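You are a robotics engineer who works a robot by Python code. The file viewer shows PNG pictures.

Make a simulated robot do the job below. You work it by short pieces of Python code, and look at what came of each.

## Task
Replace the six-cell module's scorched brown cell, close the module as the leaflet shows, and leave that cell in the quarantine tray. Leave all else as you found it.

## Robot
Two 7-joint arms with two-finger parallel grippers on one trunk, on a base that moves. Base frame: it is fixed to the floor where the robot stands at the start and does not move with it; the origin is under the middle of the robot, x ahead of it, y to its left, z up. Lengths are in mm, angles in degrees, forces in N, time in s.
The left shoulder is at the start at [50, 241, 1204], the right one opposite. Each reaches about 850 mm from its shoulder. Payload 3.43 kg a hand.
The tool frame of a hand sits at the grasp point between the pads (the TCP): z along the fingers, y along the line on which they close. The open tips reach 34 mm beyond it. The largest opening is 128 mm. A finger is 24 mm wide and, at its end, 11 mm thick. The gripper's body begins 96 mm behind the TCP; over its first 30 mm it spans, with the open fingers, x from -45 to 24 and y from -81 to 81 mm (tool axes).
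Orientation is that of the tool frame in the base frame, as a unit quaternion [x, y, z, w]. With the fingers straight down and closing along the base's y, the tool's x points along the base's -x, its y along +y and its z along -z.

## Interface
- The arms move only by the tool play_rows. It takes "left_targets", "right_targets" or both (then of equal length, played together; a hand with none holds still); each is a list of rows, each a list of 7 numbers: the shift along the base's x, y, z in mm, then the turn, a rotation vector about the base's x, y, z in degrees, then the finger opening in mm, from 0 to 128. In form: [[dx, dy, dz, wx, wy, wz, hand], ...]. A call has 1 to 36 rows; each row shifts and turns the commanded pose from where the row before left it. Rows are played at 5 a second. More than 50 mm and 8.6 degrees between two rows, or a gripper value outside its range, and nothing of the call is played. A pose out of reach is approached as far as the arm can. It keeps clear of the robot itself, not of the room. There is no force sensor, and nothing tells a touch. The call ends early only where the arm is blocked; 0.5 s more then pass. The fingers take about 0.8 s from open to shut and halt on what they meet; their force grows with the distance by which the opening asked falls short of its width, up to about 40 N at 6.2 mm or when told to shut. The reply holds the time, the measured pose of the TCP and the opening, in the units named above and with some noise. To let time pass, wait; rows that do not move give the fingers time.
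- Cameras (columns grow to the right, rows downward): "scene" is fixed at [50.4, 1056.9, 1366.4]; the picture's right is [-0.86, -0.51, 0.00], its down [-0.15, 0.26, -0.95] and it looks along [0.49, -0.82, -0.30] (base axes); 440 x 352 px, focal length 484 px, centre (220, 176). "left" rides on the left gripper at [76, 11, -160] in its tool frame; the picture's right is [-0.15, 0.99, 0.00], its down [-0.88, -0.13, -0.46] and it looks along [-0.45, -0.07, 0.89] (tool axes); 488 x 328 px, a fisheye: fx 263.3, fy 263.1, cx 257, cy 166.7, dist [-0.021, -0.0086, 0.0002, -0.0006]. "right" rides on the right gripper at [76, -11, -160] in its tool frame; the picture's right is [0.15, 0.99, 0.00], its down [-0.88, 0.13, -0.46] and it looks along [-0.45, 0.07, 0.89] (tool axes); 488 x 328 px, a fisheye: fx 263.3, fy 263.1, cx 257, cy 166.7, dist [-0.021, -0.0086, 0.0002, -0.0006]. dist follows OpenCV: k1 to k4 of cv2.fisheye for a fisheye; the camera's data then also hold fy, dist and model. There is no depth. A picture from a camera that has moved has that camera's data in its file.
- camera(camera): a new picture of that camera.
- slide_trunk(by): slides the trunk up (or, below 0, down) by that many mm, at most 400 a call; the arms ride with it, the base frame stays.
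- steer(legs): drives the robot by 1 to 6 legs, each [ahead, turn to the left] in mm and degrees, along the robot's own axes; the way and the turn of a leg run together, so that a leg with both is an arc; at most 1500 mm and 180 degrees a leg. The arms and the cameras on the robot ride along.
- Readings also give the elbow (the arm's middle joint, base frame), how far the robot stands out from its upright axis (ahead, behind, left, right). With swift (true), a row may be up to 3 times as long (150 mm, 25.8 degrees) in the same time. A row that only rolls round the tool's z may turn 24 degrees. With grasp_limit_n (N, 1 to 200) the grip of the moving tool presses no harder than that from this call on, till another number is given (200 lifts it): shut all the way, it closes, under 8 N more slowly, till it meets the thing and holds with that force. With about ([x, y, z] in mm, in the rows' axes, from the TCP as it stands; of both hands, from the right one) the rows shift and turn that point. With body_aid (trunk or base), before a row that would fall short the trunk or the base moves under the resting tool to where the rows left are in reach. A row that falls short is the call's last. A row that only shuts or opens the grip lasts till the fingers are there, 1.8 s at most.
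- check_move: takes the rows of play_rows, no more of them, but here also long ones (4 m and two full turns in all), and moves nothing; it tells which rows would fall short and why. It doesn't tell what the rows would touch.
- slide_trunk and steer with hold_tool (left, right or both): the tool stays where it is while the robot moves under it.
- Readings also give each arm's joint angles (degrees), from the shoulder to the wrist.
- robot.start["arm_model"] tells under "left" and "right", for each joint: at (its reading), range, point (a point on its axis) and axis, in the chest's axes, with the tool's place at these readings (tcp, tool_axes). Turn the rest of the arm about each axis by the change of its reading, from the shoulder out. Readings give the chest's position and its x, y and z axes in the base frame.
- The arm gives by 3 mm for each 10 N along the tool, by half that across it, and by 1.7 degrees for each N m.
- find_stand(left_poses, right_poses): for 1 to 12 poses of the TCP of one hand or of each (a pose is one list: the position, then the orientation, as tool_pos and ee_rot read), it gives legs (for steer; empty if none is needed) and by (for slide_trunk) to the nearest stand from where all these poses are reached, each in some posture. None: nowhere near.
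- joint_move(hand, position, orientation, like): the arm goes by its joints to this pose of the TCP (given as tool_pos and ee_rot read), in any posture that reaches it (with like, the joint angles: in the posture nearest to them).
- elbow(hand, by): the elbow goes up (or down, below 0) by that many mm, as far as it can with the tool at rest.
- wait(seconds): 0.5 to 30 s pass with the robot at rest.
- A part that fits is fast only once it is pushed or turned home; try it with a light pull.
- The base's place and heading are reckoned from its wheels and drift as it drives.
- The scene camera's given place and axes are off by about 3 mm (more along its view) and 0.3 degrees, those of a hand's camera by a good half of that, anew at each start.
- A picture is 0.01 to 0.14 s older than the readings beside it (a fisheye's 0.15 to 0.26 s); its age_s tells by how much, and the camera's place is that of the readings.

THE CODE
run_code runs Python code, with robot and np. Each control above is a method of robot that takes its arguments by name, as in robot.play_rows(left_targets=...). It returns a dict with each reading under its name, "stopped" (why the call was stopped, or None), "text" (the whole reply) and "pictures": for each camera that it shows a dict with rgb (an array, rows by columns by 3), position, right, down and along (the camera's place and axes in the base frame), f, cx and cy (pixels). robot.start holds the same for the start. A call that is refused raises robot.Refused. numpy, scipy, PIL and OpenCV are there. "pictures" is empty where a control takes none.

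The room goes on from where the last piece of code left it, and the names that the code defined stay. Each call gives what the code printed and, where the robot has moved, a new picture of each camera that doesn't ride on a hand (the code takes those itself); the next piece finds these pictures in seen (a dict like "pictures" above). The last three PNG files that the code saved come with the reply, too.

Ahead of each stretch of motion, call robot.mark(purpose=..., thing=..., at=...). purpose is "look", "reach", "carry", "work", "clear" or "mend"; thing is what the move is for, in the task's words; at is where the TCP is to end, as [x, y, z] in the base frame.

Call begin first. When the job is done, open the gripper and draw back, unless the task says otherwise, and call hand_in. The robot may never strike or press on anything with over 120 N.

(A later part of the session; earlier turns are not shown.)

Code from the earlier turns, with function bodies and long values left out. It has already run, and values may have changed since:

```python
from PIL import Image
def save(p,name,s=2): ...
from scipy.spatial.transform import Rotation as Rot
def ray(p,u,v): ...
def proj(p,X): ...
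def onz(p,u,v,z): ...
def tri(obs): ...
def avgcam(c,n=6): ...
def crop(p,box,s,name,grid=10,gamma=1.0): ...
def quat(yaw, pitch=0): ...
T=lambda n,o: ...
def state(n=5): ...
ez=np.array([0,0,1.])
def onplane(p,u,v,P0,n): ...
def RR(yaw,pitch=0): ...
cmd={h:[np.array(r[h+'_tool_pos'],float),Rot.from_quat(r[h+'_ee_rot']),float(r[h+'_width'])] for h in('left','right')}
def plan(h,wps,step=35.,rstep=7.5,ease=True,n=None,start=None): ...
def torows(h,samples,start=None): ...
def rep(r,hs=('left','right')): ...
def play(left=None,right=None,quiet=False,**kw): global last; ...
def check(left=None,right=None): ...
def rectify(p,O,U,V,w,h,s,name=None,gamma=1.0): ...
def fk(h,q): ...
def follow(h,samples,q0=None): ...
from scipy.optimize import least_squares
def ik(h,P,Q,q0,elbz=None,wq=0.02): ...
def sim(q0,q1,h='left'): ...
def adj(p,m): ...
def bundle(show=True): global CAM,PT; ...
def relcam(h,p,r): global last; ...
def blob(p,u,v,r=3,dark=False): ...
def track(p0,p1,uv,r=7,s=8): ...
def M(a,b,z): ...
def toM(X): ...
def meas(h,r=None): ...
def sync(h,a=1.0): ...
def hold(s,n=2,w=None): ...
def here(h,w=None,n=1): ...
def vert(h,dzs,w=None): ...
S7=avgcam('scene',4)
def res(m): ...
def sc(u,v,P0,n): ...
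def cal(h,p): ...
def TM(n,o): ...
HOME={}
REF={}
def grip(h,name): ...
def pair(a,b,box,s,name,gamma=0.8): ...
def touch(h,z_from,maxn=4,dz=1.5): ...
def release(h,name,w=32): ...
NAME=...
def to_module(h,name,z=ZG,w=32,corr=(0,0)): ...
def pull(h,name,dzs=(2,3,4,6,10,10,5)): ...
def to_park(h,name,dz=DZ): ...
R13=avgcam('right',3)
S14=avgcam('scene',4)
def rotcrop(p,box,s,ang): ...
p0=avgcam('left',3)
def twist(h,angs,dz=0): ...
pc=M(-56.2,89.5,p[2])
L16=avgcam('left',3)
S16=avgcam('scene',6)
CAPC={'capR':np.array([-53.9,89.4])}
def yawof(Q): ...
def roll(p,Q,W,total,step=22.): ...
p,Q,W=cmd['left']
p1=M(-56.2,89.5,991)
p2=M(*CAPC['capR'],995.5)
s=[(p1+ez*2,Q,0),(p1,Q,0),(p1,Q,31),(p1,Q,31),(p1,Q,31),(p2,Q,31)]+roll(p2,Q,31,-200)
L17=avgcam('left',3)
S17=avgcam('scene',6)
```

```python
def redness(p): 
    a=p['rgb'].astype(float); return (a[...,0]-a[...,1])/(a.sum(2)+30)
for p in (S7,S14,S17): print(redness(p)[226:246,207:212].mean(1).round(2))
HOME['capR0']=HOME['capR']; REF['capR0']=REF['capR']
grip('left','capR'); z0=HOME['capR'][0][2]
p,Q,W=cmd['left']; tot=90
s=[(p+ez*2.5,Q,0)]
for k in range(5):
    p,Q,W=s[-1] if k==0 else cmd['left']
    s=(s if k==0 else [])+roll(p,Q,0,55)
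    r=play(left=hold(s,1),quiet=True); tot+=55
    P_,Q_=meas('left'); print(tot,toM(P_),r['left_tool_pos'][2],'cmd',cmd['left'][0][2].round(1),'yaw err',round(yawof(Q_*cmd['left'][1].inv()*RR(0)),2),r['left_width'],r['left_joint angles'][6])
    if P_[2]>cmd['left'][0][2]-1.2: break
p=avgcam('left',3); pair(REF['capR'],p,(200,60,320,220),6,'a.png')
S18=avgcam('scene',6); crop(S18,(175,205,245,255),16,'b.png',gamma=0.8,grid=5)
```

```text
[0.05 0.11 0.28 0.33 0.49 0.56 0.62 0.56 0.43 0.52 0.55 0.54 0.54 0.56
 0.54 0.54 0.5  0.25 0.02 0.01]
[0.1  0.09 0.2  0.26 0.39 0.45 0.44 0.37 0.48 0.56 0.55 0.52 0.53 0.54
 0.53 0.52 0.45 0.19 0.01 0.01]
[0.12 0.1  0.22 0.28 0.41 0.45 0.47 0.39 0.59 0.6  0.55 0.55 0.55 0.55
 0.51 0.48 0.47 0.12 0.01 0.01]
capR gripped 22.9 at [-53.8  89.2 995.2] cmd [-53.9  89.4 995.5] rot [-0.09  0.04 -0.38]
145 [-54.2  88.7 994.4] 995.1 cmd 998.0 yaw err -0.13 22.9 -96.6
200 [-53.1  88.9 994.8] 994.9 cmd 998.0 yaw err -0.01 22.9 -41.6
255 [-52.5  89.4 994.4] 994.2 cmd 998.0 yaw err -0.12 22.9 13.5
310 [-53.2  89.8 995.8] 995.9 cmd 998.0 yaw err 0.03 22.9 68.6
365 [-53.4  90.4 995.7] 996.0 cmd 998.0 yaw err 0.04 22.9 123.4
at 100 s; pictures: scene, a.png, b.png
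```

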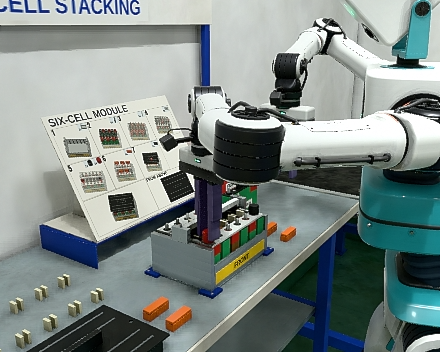

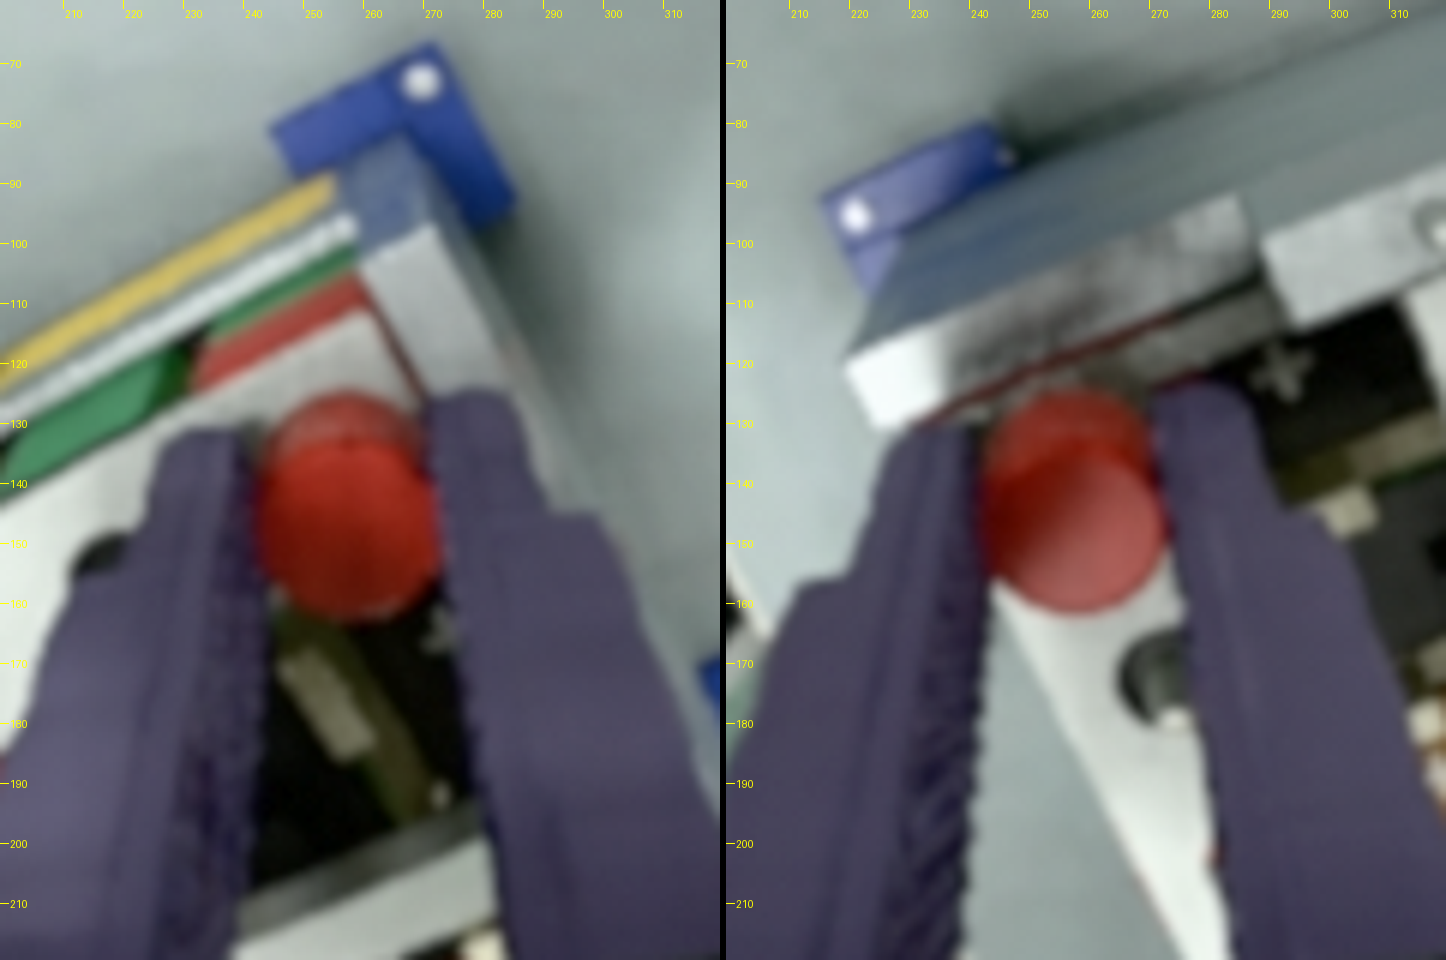

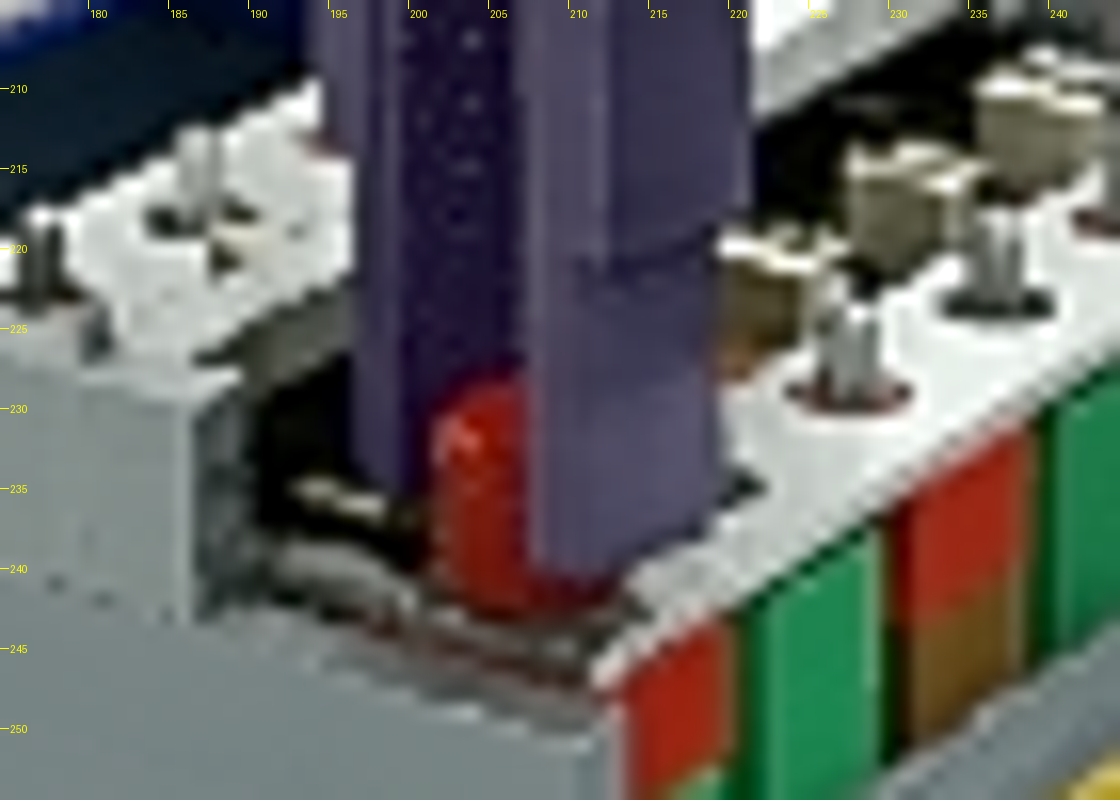

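```python
for c in (203,204,205,206):
    for p in (S7,S14,S18): print(c,redness(p)[226:246,c].round(2).tolist())
    print()
ims=[crop(p,(195,220,225,250),15,'_t.jpg',gamma=0.8,grid=5) for p in (S14,S17,S18)]
im=Image.new('RGB',(1360,450)); [im.paste(x,(455*i,0)) for i,x in enumerate(ims)]; im.save('a.png')
L18=avgcam('left',4); save(L18,'left.png',3)
```

```text
203 [0.11, 0.14, 0.17, 0.35, 0.56, 0.32, 0.48, 0.59, 0.7, 0.41, 0.41, 0.43, 0.43, 0.46, 0.52, 0.27, 0.06, 0.02, 0.03, 0.1]
203 [0.12, 0.21, 0.32, 0.4, 0.56, 0.26, 0.36, 0.65, 0.61, 0.4, 0.45, 0.44, 0.45, 0.51, 0.41, 0.28, 0.07, 0.02, 0.06, 0.1]
203 [0.11, 0.1, 0.26, 0.46, 0.5, 0.3, 0.33, 0.57, 0.46, 0.42, 0.4, 0.42, 0.4, 0.4, 0.39, 0.26, 0.24, 0.03, 0.04, 0.12]

204 [0.12, 0.12, 0.32, 0.46, 0.34, 0.54, 0.68, 0.33, 0.51, 0.49, 0.41, 0.47, 0.48, 0.48, 0.48, 0.5, 0.2, 0.02, 0.03, 0.05]
204 [0.12, 0.16, 0.28, 0.23, 0.25, 0.37, 0.38, 0.44, 0.59, 0.51, 0.42, 0.51, 0.51, 0.52, 0.51, 0.52, 0.21, 0.02, 0.04, 0.08]
204 [0.08, 0.16, 0.37, 0.43, 0.5, 0.68, 0.33, 0.49, 0.59, 0.41, 0.55, 0.54, 0.54, 0.57, 0.55, 0.47, 0.41, 0.15, 0.03, 0.08]

205 [0.2, 0.19, 0.35, 0.51, 0.45, 0.6, 0.71, 0.37, 0.56, 0.57, 0.49, 0.52, 0.53, 0.53, 0.52, 0.53, 0.42, 0.08, 0.03, 0.04]
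205 [0.18, 0.19, 0.24, 0.45, 0.34, 0.44, 0.42, 0.45, 0.63, 0.54, 0.47, 0.51, 0.52, 0.53, 0.54, 0.52, 0.43, 0.08, 0.03, 0.06]
205 [0.09, 0.18, 0.4, 0.44, 0.56, 0.68, 0.65, 0.65, 0.52, 0.55, 0.56, 0.55, 0.55, 0.57, 0.56, 0.52, 0.43, 0.35, 0.04, 0.05]

206 [0.12, 0.26, 0.41, 0.44, 0.49, 0.59, 0.67, 0.6, 0.47, 0.54, 0.59, 0.5, 0.52, 0.54, 0.55, 0.53, 0.52, 0.2, 0.04, 0.04]
206 [0.17, 0.18, 0.35, 0.48, 0.37, 0.45, 0.44, 0.41, 0.55, 0.55, 0.62, 0.52, 0.52, 0.53, 0.53, 0.53, 0.42, 0.1, 0.03, 0.05]
206 [0.1, 0.25, 0.46, 0.39, 0.55, 0.58, 0.52, 0.66, 0.54, 0.59, 0.48, 0.55, 0.54, 0.57, 0.58, 0.55, 0.44, 0.44, 0.06, 0.04]
at 100 s; pictures: a.png, left.png
```

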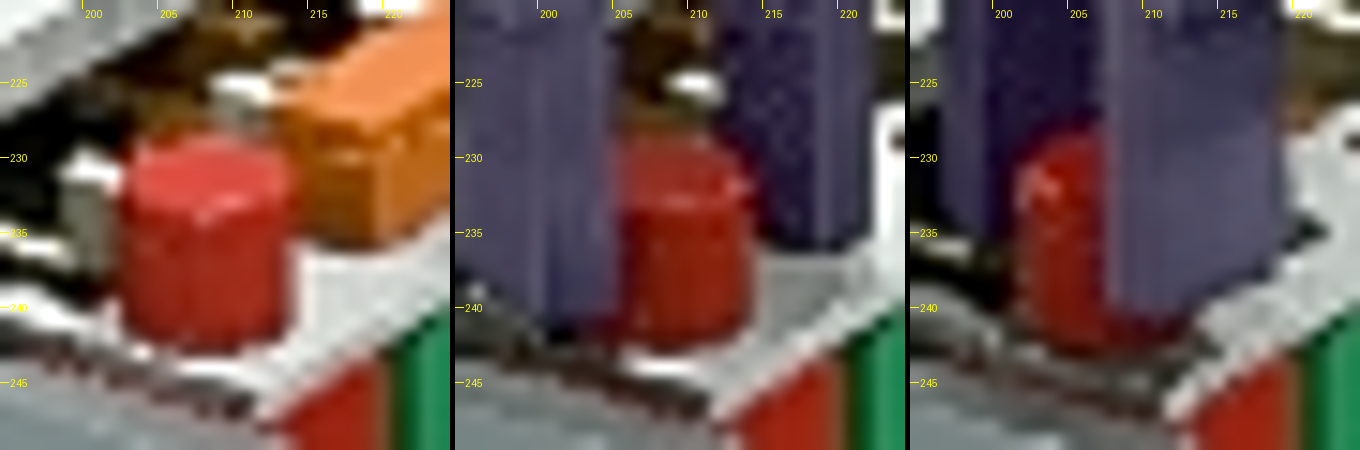

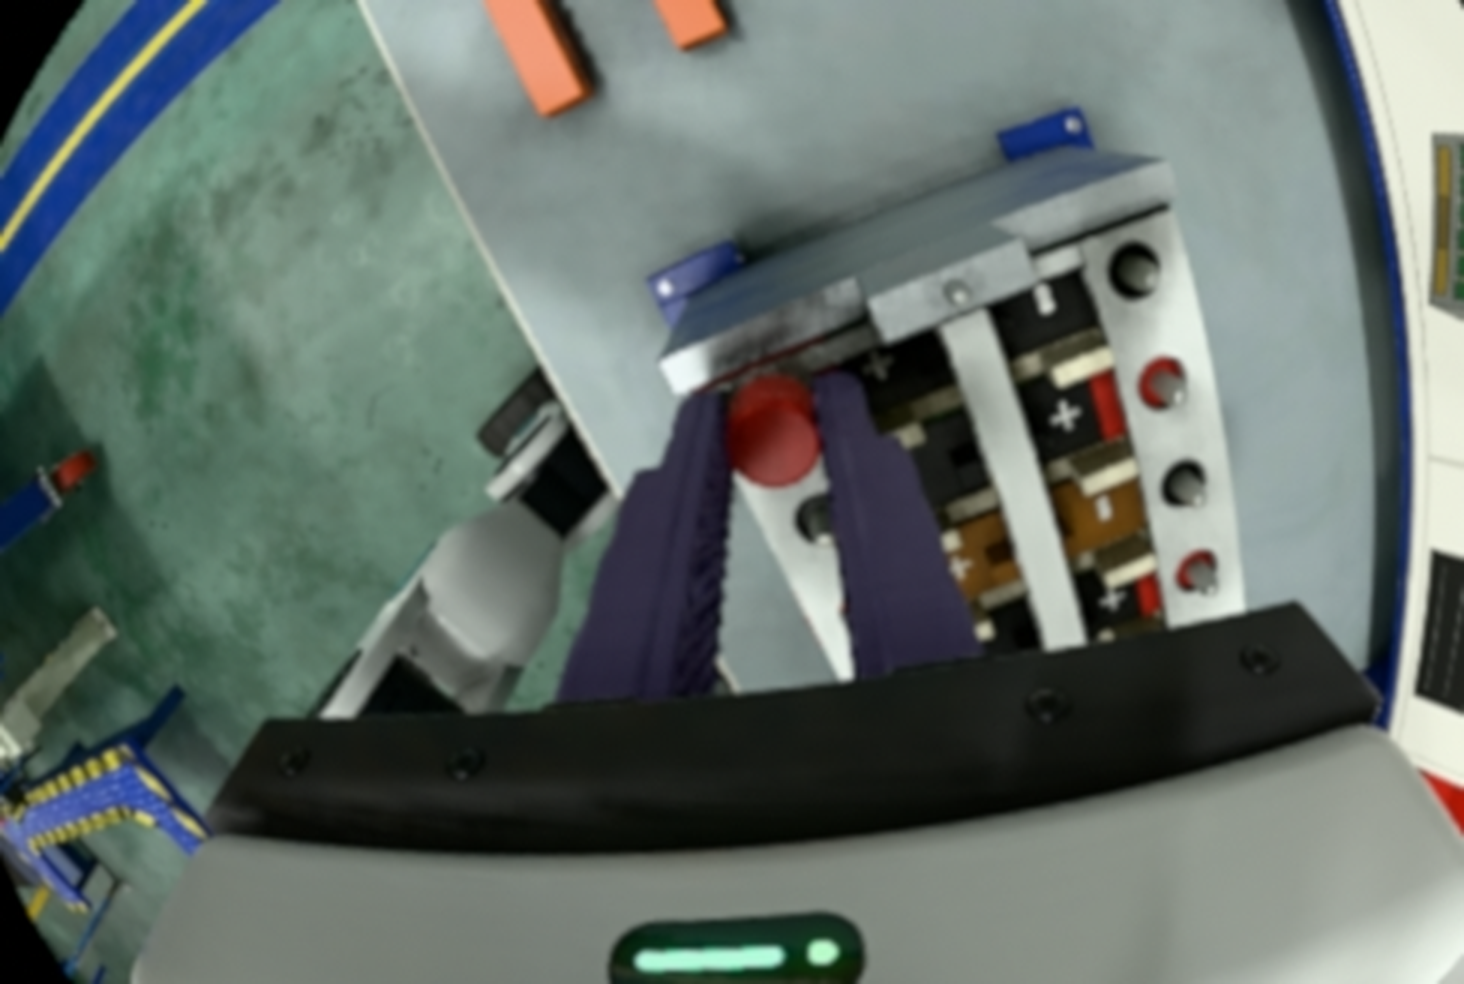

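```python
z0=meas('left')[0][2]
p,Q,W=cmd['left']; pm=meas('left')[0]
for k,leads in enumerate(([5,8],[11,14],[17],[20],[23])):
    s=[(np.array([p[0],p[1],z0+l]),Q,0) for l in leads]
    r=play(left=hold(s,2),quiet=True); P_=meas('left')[0]
    print(leads[-1],toM(P_),r['left_tool_pos'],r['left_width'],r['left_joint angles'],r['stopped'])
    if P_[2]>z0+1.5 or r['stopped']: break
p=avgcam('left',3); pair(L18,p,(200,60,320,220),6,'a.png')
S19=avgcam('scene',6); crop(S19,(175,205,245,255),16,'b.png',gamma=0.8,grid=5)
```

```text
8 [-52.8  90.5 996. ] [532.0, 302.7, 996.1] 22.9 [94.4, 45.3, -89.8, 111.2, -86.2, 92.2, 123.4] None
14 [-52.7  90.2 996.2] [532.1, 302.7, 996.1] 22.9 [94.5, 45.1, -89.8, 111.1, -86.1, 92.4, 123.5] None
17 [-53.   89.3 997.1] [532.2, 301.3, 997.0] 22.9 [94.6, 45.1, -89.7, 111.2, -85.9, 92.6, 123.6] None
20 [-53.7  89.1 999.9] [531.1, 301.6, 1000.0] 22.8 [94.8, 45.0, -89.5, 111.1, -85.5, 92.9, 123.5] None
at 103 s; pictures: scene, a.png, b.png
```

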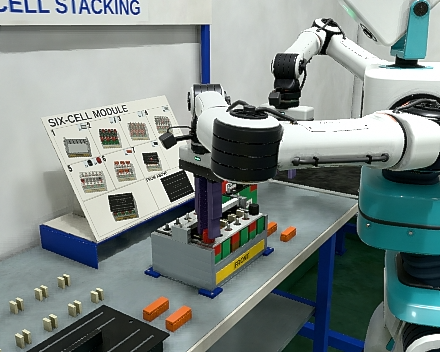

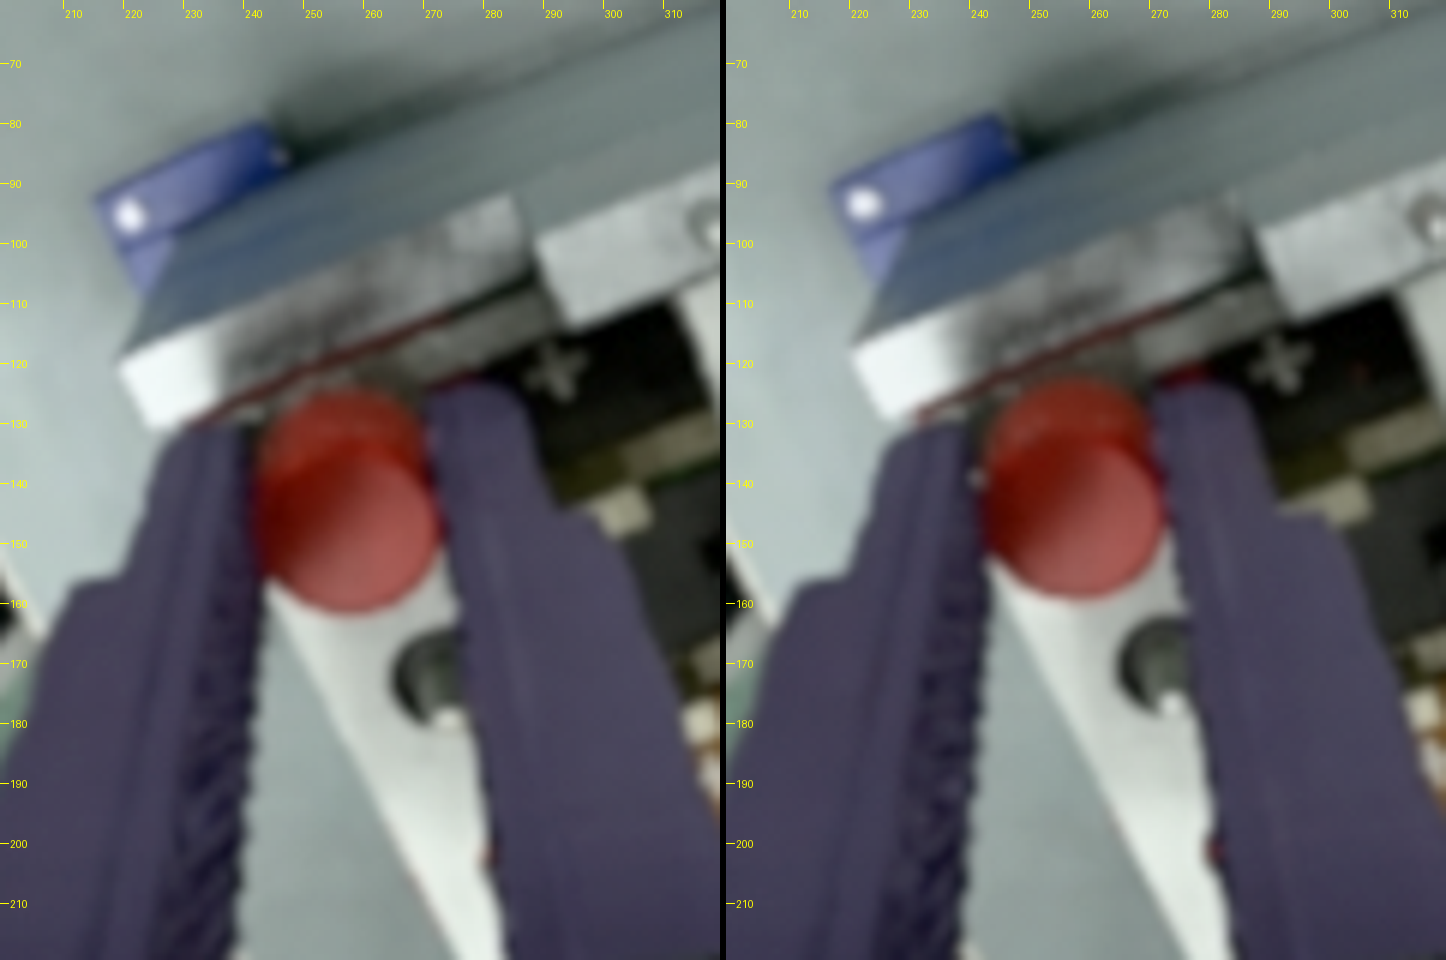

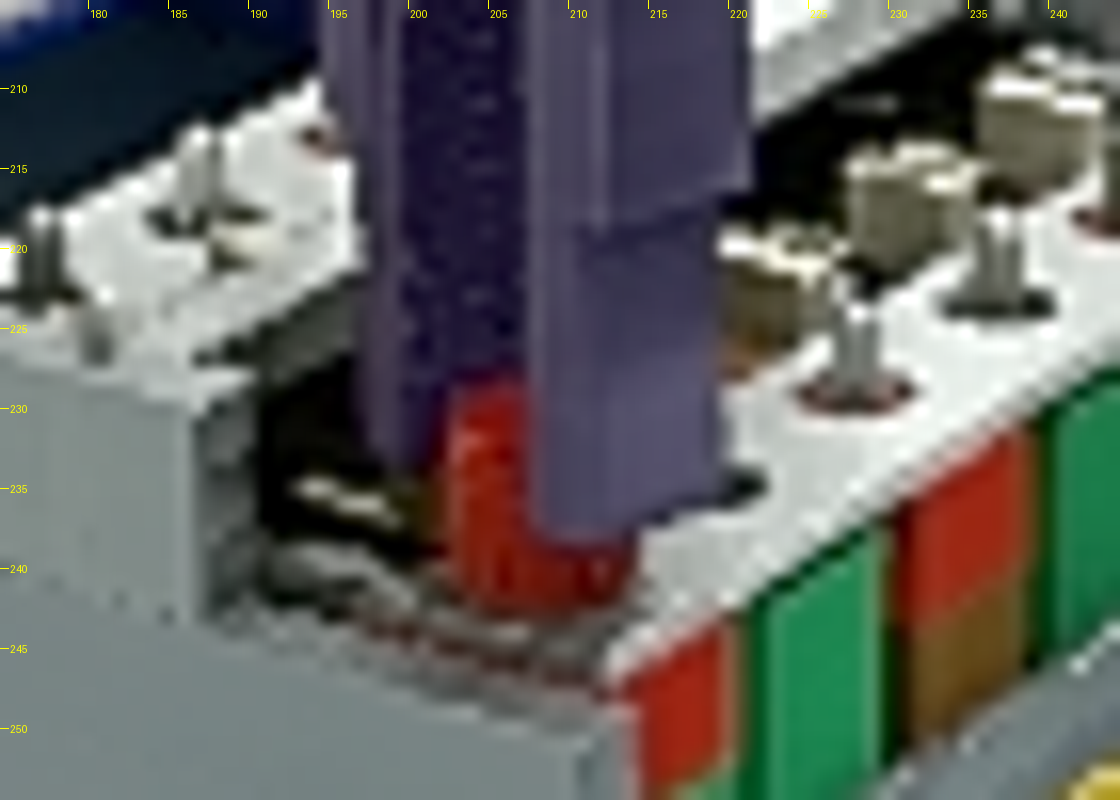

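```python
robot.mark(purpose='mend',thing=NAME['capR'],at=M(-54.5,91,991).round().tolist())
p,Q,W=cmd['left']; pm=meas('left')[0]; p1=np.array([pm[0],pm[1],1000.5]); p2=M(-54.7,89.3,996)
s=[(p1+ez*7,Q,0),(p1,Q,0),(p1,Q,31),(p1,Q,31),(p1,Q,31),(p2,Q,31)]+roll(p2,Q,31,-165)
r=play(left=hold(s,2)); print(toM(meas('left')[0]),yawof(cmd['left'][1]))
L20=avgcam('left',6); pair(p0,L20,(200,60,320,220),6,'a.png')
S20=avgcam('scene',6)
ims=[crop(p,(195,220,225,250),15,'_t.jpg',gamma=0.8,grid=5) for p in (S14,S17,S20)]
im=Image.new('RGB',(1360,450)); [im.paste(x,(455*i,0)) for i,x in enumerate(ims)]; im.save('b.png')
crop(R13,(232,112,284,168),20,'c.png',gamma=0.5,grid=5)
```

```text
left pos [531.0, 301.0, 995.9] err [ 0.6 -0.7 -0.1] rot err [-0.5  0.2 -0.2] w 30.8 j [92, 46, -87, 111, -87, 93, -42]
t 106.4 stopped None chest z 1204.2
[-54.5  89.4 995.5] 86.83000000000001
at 106 s; pictures: scene, a.png, b.png, c.png
```

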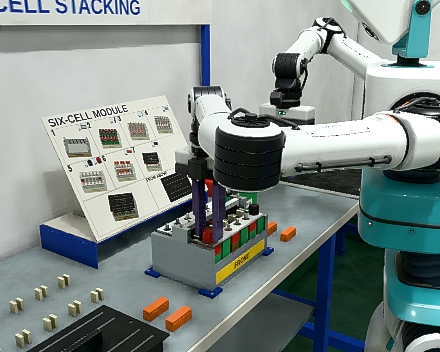

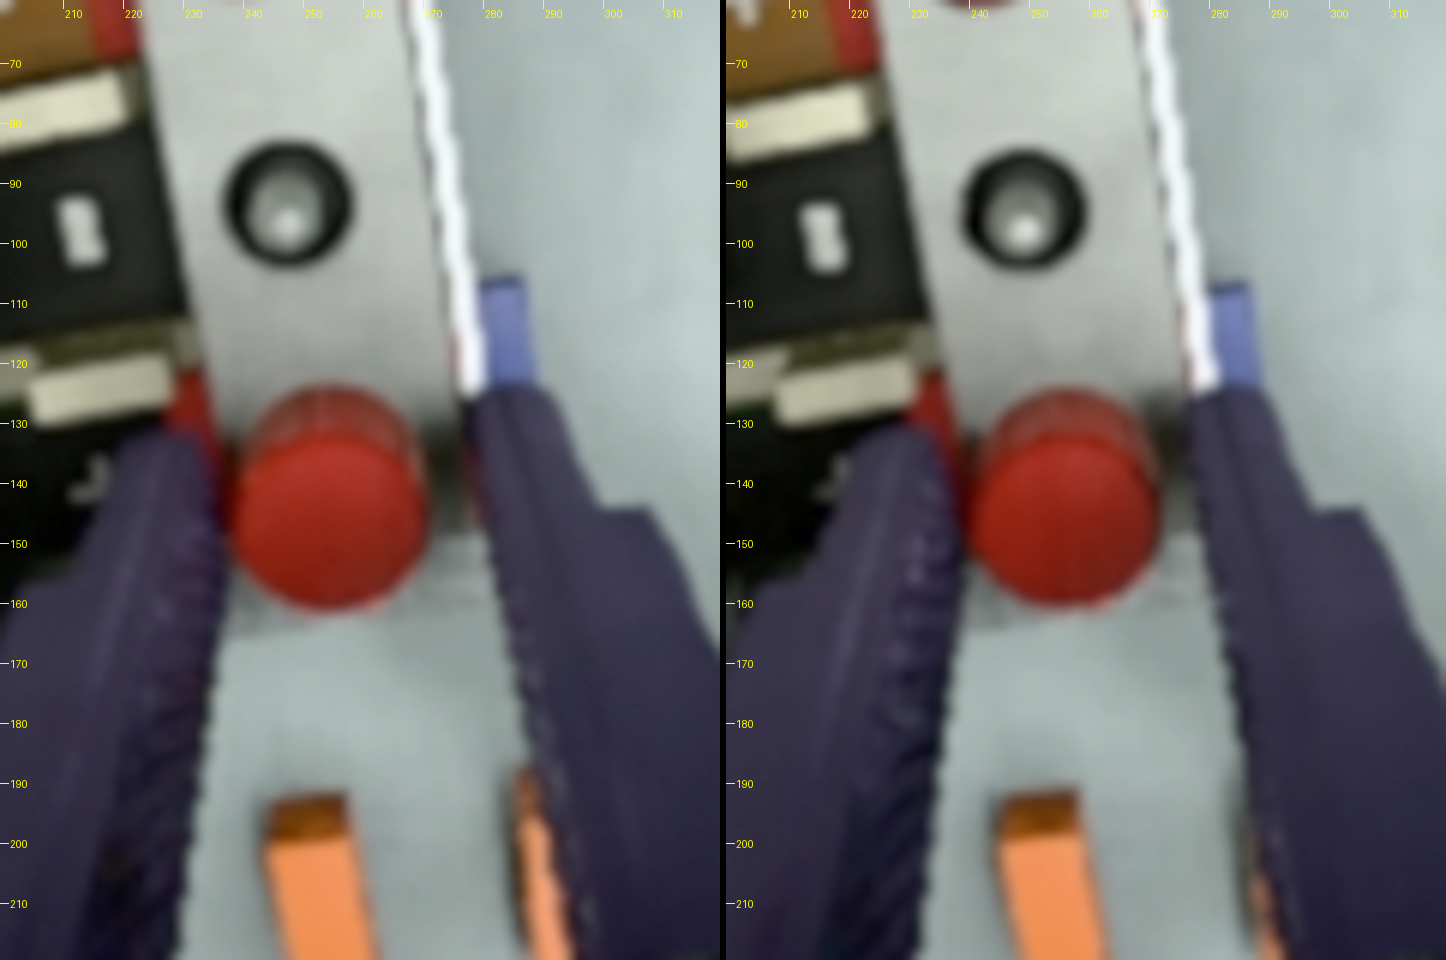

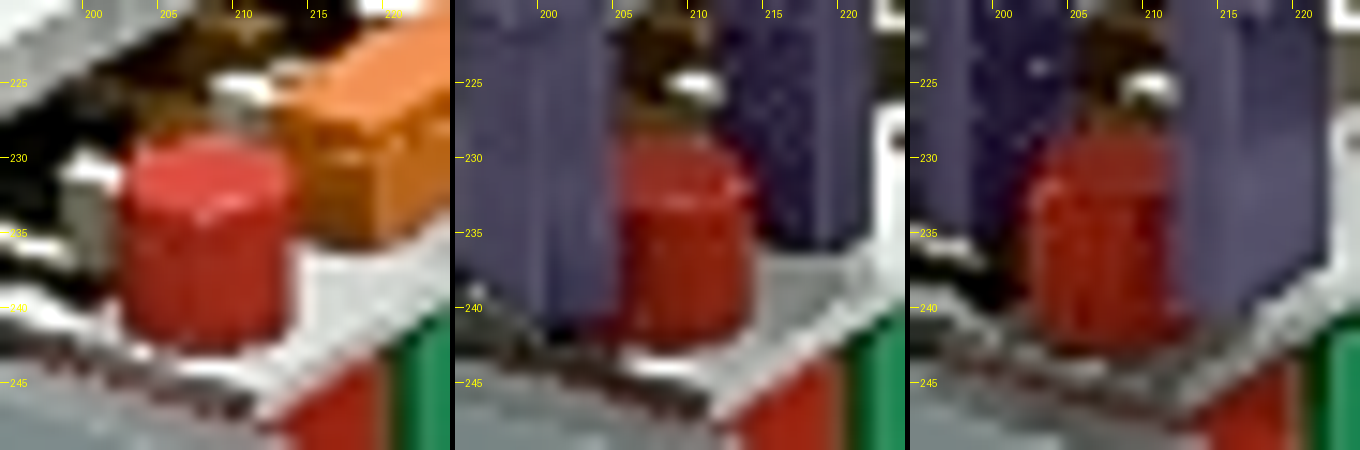

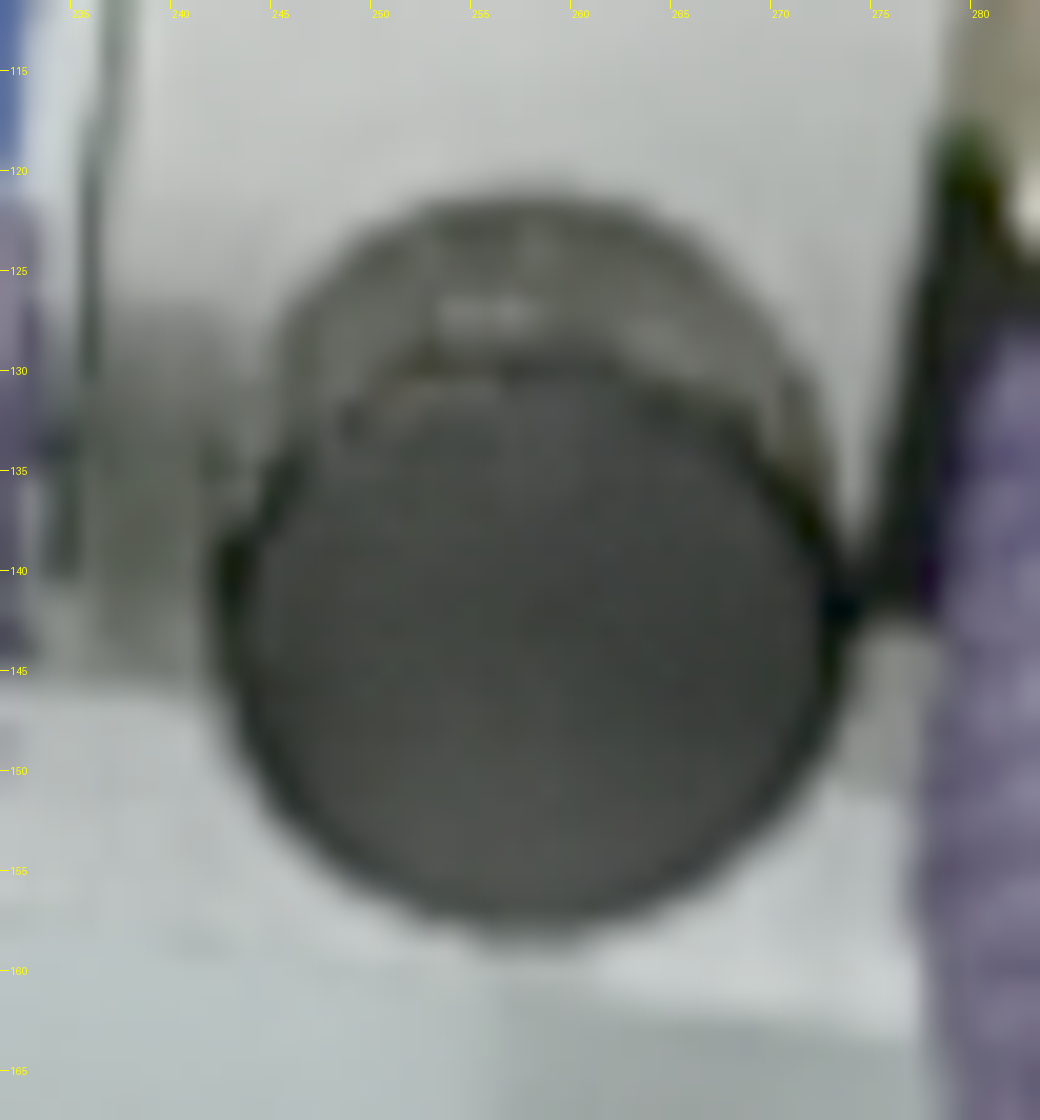

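```python
from scipy.ndimage import map_coordinates
def edge_circle(p,z,c0,r0,angs,ch=1,rr=3.5):
    # fit a circle in the plane z from strongest radial edges
    g=(p['rgb'].astype(float)/255)**2.2; g=g[...,ch]
    pts=[]
    for t in np.radians(angs):
        rs=np.linspace(r0-rr,r0+rr,57)
        X=np.array([M(c0[0]+r*np.cos(t),c0[1]+r*np.sin(t),z) for r in rs]); uv=proj(p,X)
        v=map_coordinates(g,[uv[:,1],uv[:,0]],order=3)
        mid=(v[:6].mean()+v[-6:].mean())/2; k=np.where(np.diff(np.sign(v-mid))!=0)[0]
        if len(k)==0: continue
        k=k[np.argmin(abs(k-28))]; r=rs[k]+(mid-v[k])/(v[k+1]-v[k])*(rs[1]-rs[0])
        pts.append([c0[0]+r*np.cos(t),c0[1]+r*np.sin(t)])
    return np.array(pts)
def fitc(pts,r=None):
    f=(lambda x: np.hypot(*(pts-x[:2]).T)-(x[2] if r is None else r))
    x=least_squares(f,np.r_[pts.mean(0),8],loss='soft_l1',f_scale=.2).x; return x.round(2)
for nm,p in (('before',p0),('after',L20)):
    q=cal('left',p)
    h0=toM(onz(q,248.5,94,952.3))[:2]; hc=fitc(edge_circle(q,952.3,h0,8.3,np.arange(0,360,15),rr=2.5))
    c0=hc[:2]+[0,36.5]
    far=edge_circle(q,973.3,c0,12,np.arange(60,121,10)); near=edge_circle(q,952.3,c0,12,np.arange(240,301,10))
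    print(nm,'hole',hc,'far r',np.hypot(*(far-c0).T).round(2),'near r',np.hypot(*(near-c0).T).round(2),'minus',toM(onz(q,*blob(q,*( (213,98) if nm=='before' else (215.6,99)),r=7),943)))
```

```text
before hole [-54.97  54.33   8.94] far r [12.44 12.4  11.95 11.82 12.01 11.82 11.92] near r [12.48 12.37 12.52 12.49 12.54 12.5  12.52] minus [-26.3  54.7 943. ]
after hole [-54.92  54.26   8.93] far r [12.9  12.77 12.4  12.16 12.53 12.11 12.08] near r [12.32 12.27 12.17 12.19 12.09 12.07 12.17] minus [-26.6  54.7 943. ]
at 106 s; pictures: none, as the robot has not moved
```

```python
robot.mark(purpose='work',thing=NAME['capR'],at=M(-54.7,89.4,1005).round().tolist())
p,Q,W=cmd['left']
r=play(left=roll(p,Q,31,-118),quiet=True); print(r['left_joint angles'])
grip('left','capR'); z0=HOME['capR'][0][2]
p,Q,W=cmd['left']; tot=365
s=[(p+ez*4,Q,0),(p+ez*7,Q,0)]
for k in range(5):
    p,Q,W=s[-1] if k==0 else cmd['left']
    s=(s if k==0 else [])+roll(p,Q,0,64)
    r=play(left=hold(s,1),quiet=True); tot+=64
    P_,Q_=meas('left'); print(tot,toM(P_),r['left_tool_pos'][2],'cmd',cmd['left'][0][2].round(1),'yaw err',round(yawof(Q_*cmd['left'][1].inv()*RR(0)),2),r['left_width'],r['left_joint angles'][6])
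    if P_[2]>cmd['left'][0][2]-2 or r['stopped']: break
p=avgcam('left',3); pair(REF['capR'],p,(200,60,320,220),6,'a.png')
S21=avgcam('scene',6); crop(S21,(175,205,245,255),16,'b.png',gamma=0.8,grid=5)
```

```text
[90.0, 45.5, -84.8, 111.2, -88.0, 94.8, -160.0]
capR gripped 23.0 at [-55.   89.1 995.2] cmd [-54.7  89.3 996. ] rot [-0.02 -0.01 -0.45]
429 [-54.8  88.2 994.7] 995.1 cmd 1003.0 yaw err -0.33 23.0 -95.6
493 [-53.9  87.8 994.6] 995.0 cmd 1003.0 yaw err -0.61 23.0 -32.1
557 [-53.4  88.6 995.4] 995.3 cmd 1003.0 yaw err -0.51 23.0 32.1
621 [-53.4  90.6 996.6] 997.0 cmd 1003.0 yaw err -0.11 23.0 96.5
685 [-55.1  89.7 996.6] 996.2 cmd 1003.0 yaw err -0.28 23.0 160.2
at 116 s; pictures: scene, a.png, b.png
```

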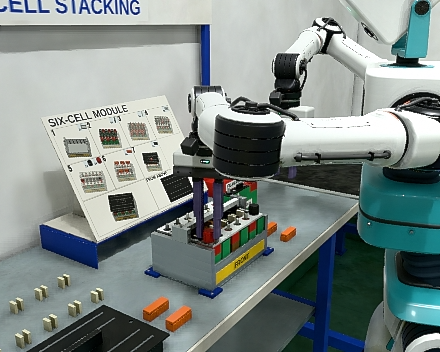

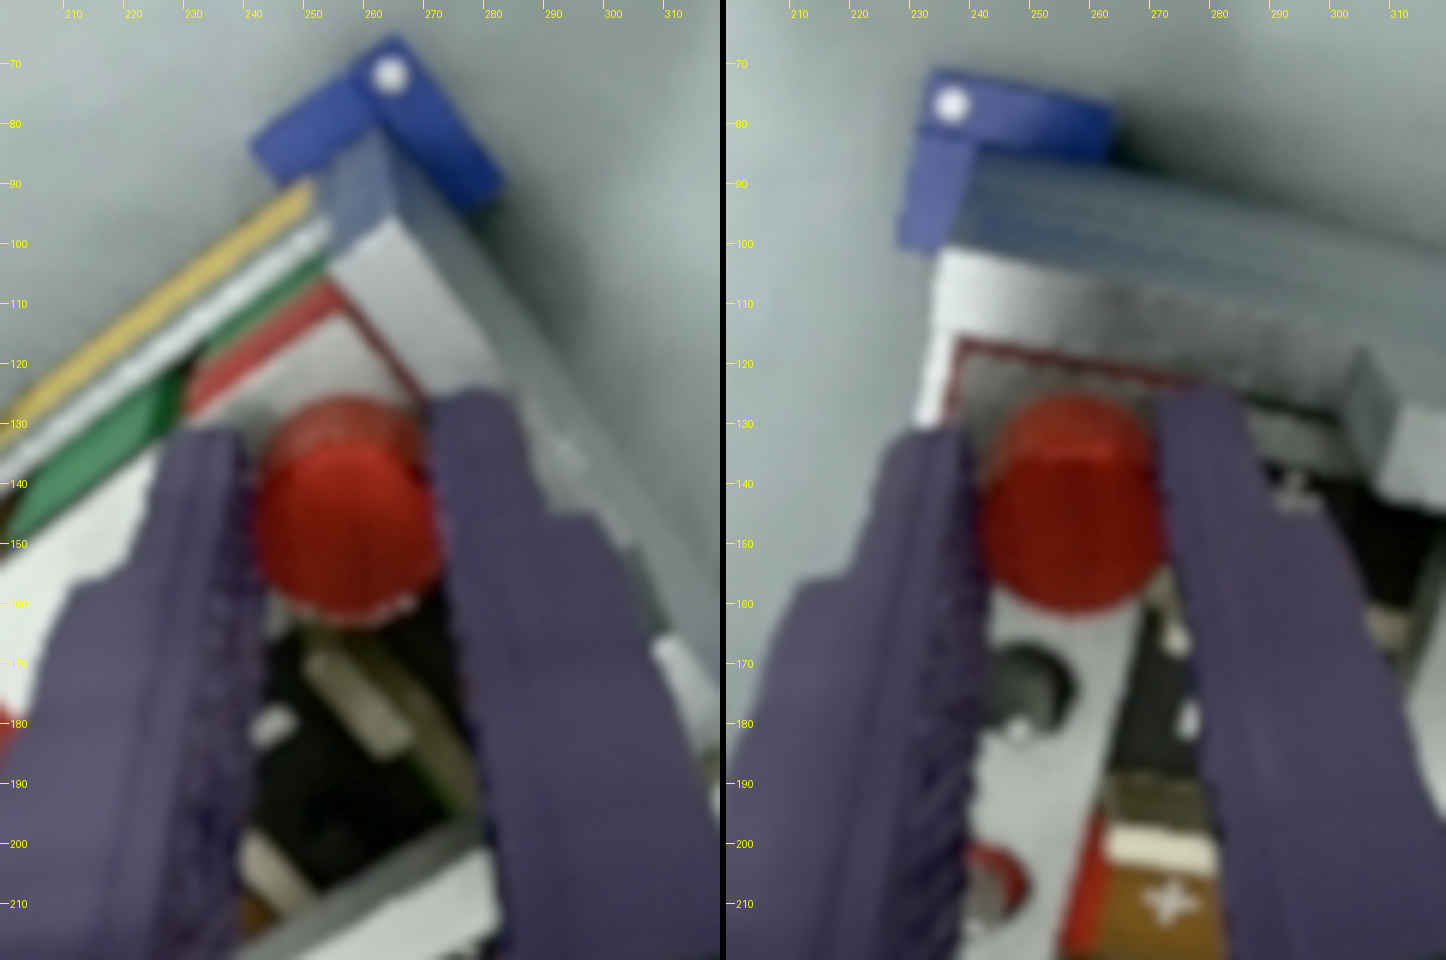

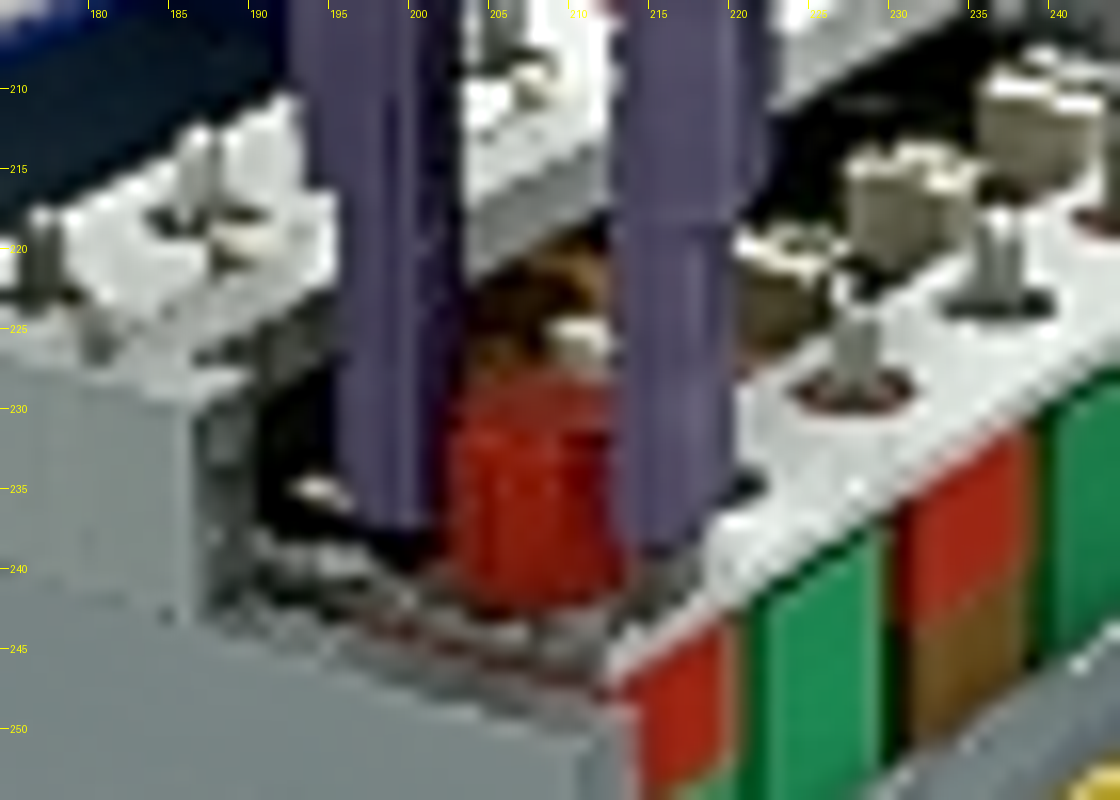

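```python
TURN={'capR':685}
def stroke(h,name,c,zg,back,lead=4.,nseg=2,wopen=31):
    """open, wind back, grip, turn forward again; back<0 unscrews"""
    p,Q,W=cmd[h]; pm=meas(h)[0]; p1=np.array([pm[0],pm[1],pm[2]+0.7]); p2=M(*c,zg)
    s=[(p1,Q,0),(p1,Q,wopen),(p1,Q,wopen),(p2,Q,wopen)]+roll(p2,Q,wopen,back,23.5)
    r=play(**{h:s},quiet=True); assert not r['stopped']
    pic=None
    r=play(**{h:here(h,0,2)},quiet=True); z0=meas(h)[0][2]; REF['g']=avgcam(h,2)
    print(' grip',toM(meas(h)[0]),r[h+'_width'],r[h+'_joint angles'][6])
    p,Q,W=cmd[h]; s=[(p+ez*lead,Q,0)]
    for k in range(nseg):
        p,Q,W=s[-1] if k==0 else cmd[h]
        s=(s if k==0 else [])+roll(p,Q,0,-back/nseg,23.5)
        r=play(**{h:s},quiet=True); TURN[name]+=-back/nseg
        P_,Q_=meas(h); print(' ',round(TURN[name]),toM(P_),'rise',round(P_[2]-z0,1),'cmd',cmd[h][0][2].round(1),'yaw err',round(yawof(Q_*cmd[h][1].inv()*RR(0)),2),r[h+'_width'],r[h+'_joint angles'][6])
        if r['stopped']: return 'stopped'
        if lead>0 and P_[2]-z0>lead-1.3: return 'free'
    return 'on'
robot.mark(purpose='work',thing=NAME['capR'],at=M(-54.3,89,1005).round().tolist())
print(stroke('left','capR',(-54.4,89.2),996.5,-320,lead=5))
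p=avgcam('left',3); pair(REF['g'],p,(200,60,320,220),6,'a.png')
S22=avgcam('scene',6); crop(S22,(175,205,245,255),16,'b.png',gamma=0.8,grid=5)
```

```text
grip [-55.   89.9 995. ] 22.7 -160.1
  845 [-53.3  88.  994.8] rise -0.1 cmd 1001.5 yaw err -0.14 22.7 0.3
  1005 [-54.6  89.9 996.5] rise 1.5 cmd 1001.5 yaw err -0.1 22.7 160.4
on
at 126 s; pictures: scene, a.png, b.png
```

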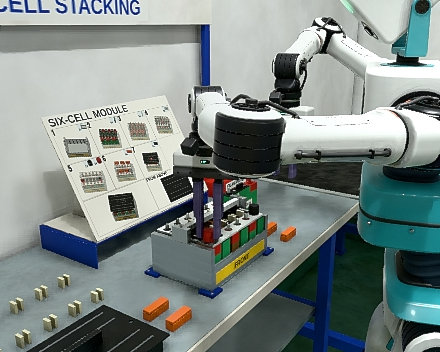

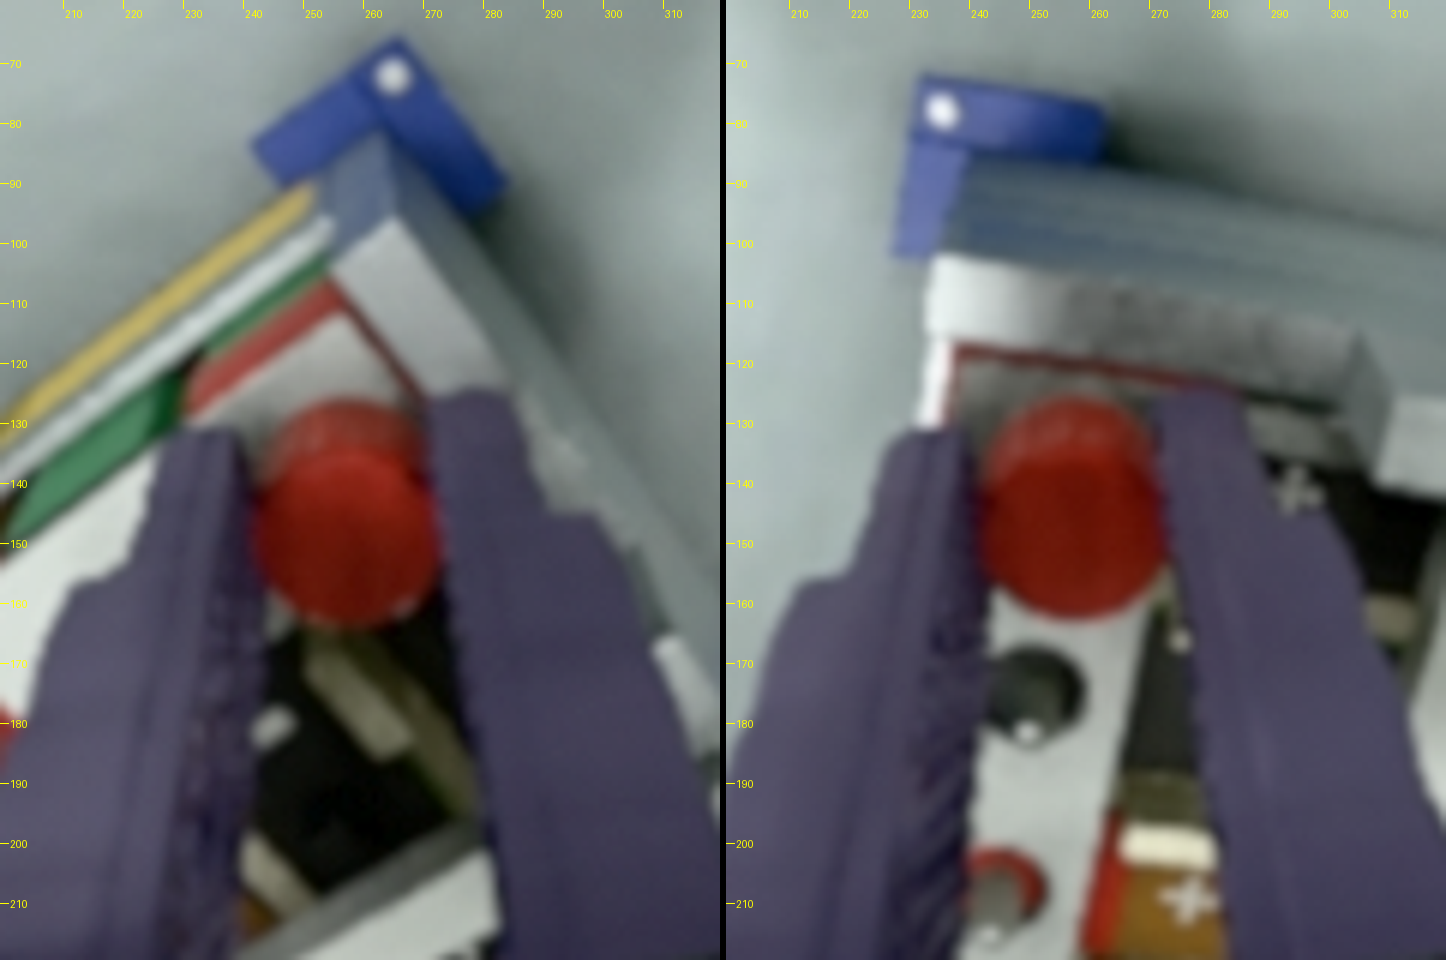

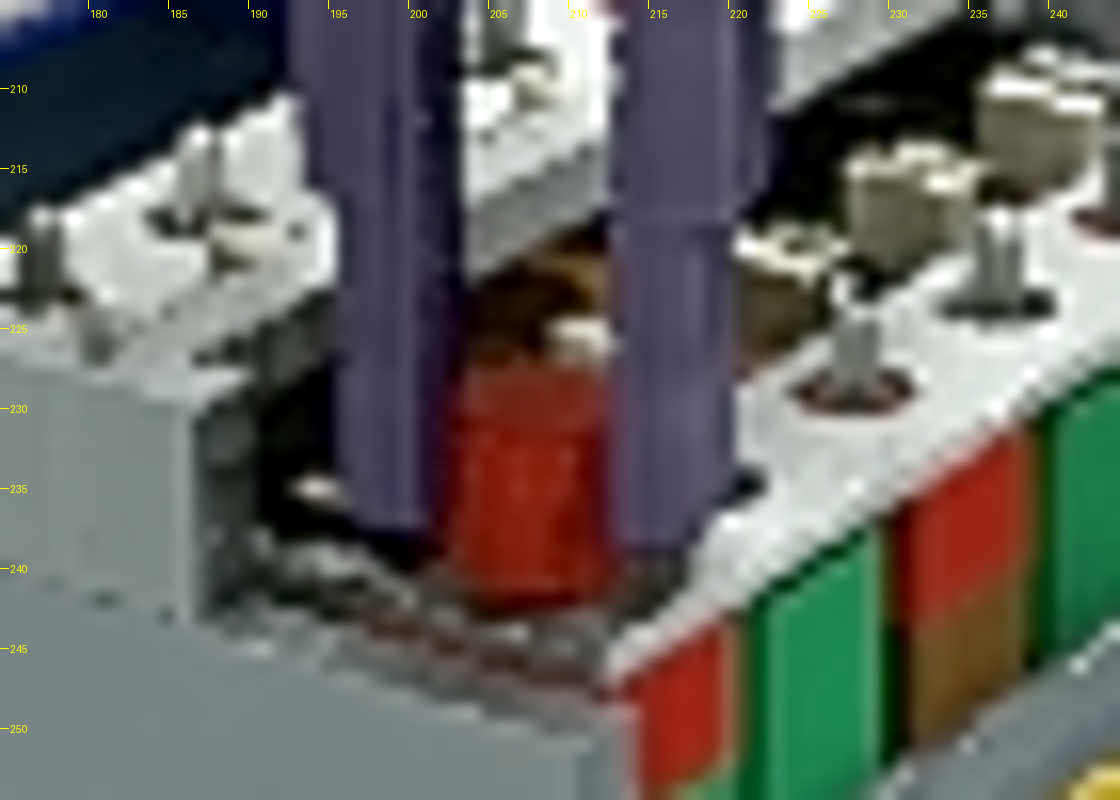

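```python
for i in range(2):
    res_=stroke('left','capR',(-54.4,89.2),997.5+i,-320,lead=6,nseg=3)
    print(res_)
    if res_!='on': break
p=avgcam('left',3); pair(REF['g'],p,(200,60,320,220),6,'a.png')
S23=avgcam('scene',6); crop(S23,(175,205,245,255),16,'b.png',gamma=0.8,grid=5)
```

```text
grip [-55.   90.  996.8] 22.7 -160.0
  1112 [ -54.5   88.8 1002.8] rise 5.9 cmd 1003.5 yaw err -0.37 22.7 -53.3
free
at 133 s; pictures: scene, a.png, b.png
```

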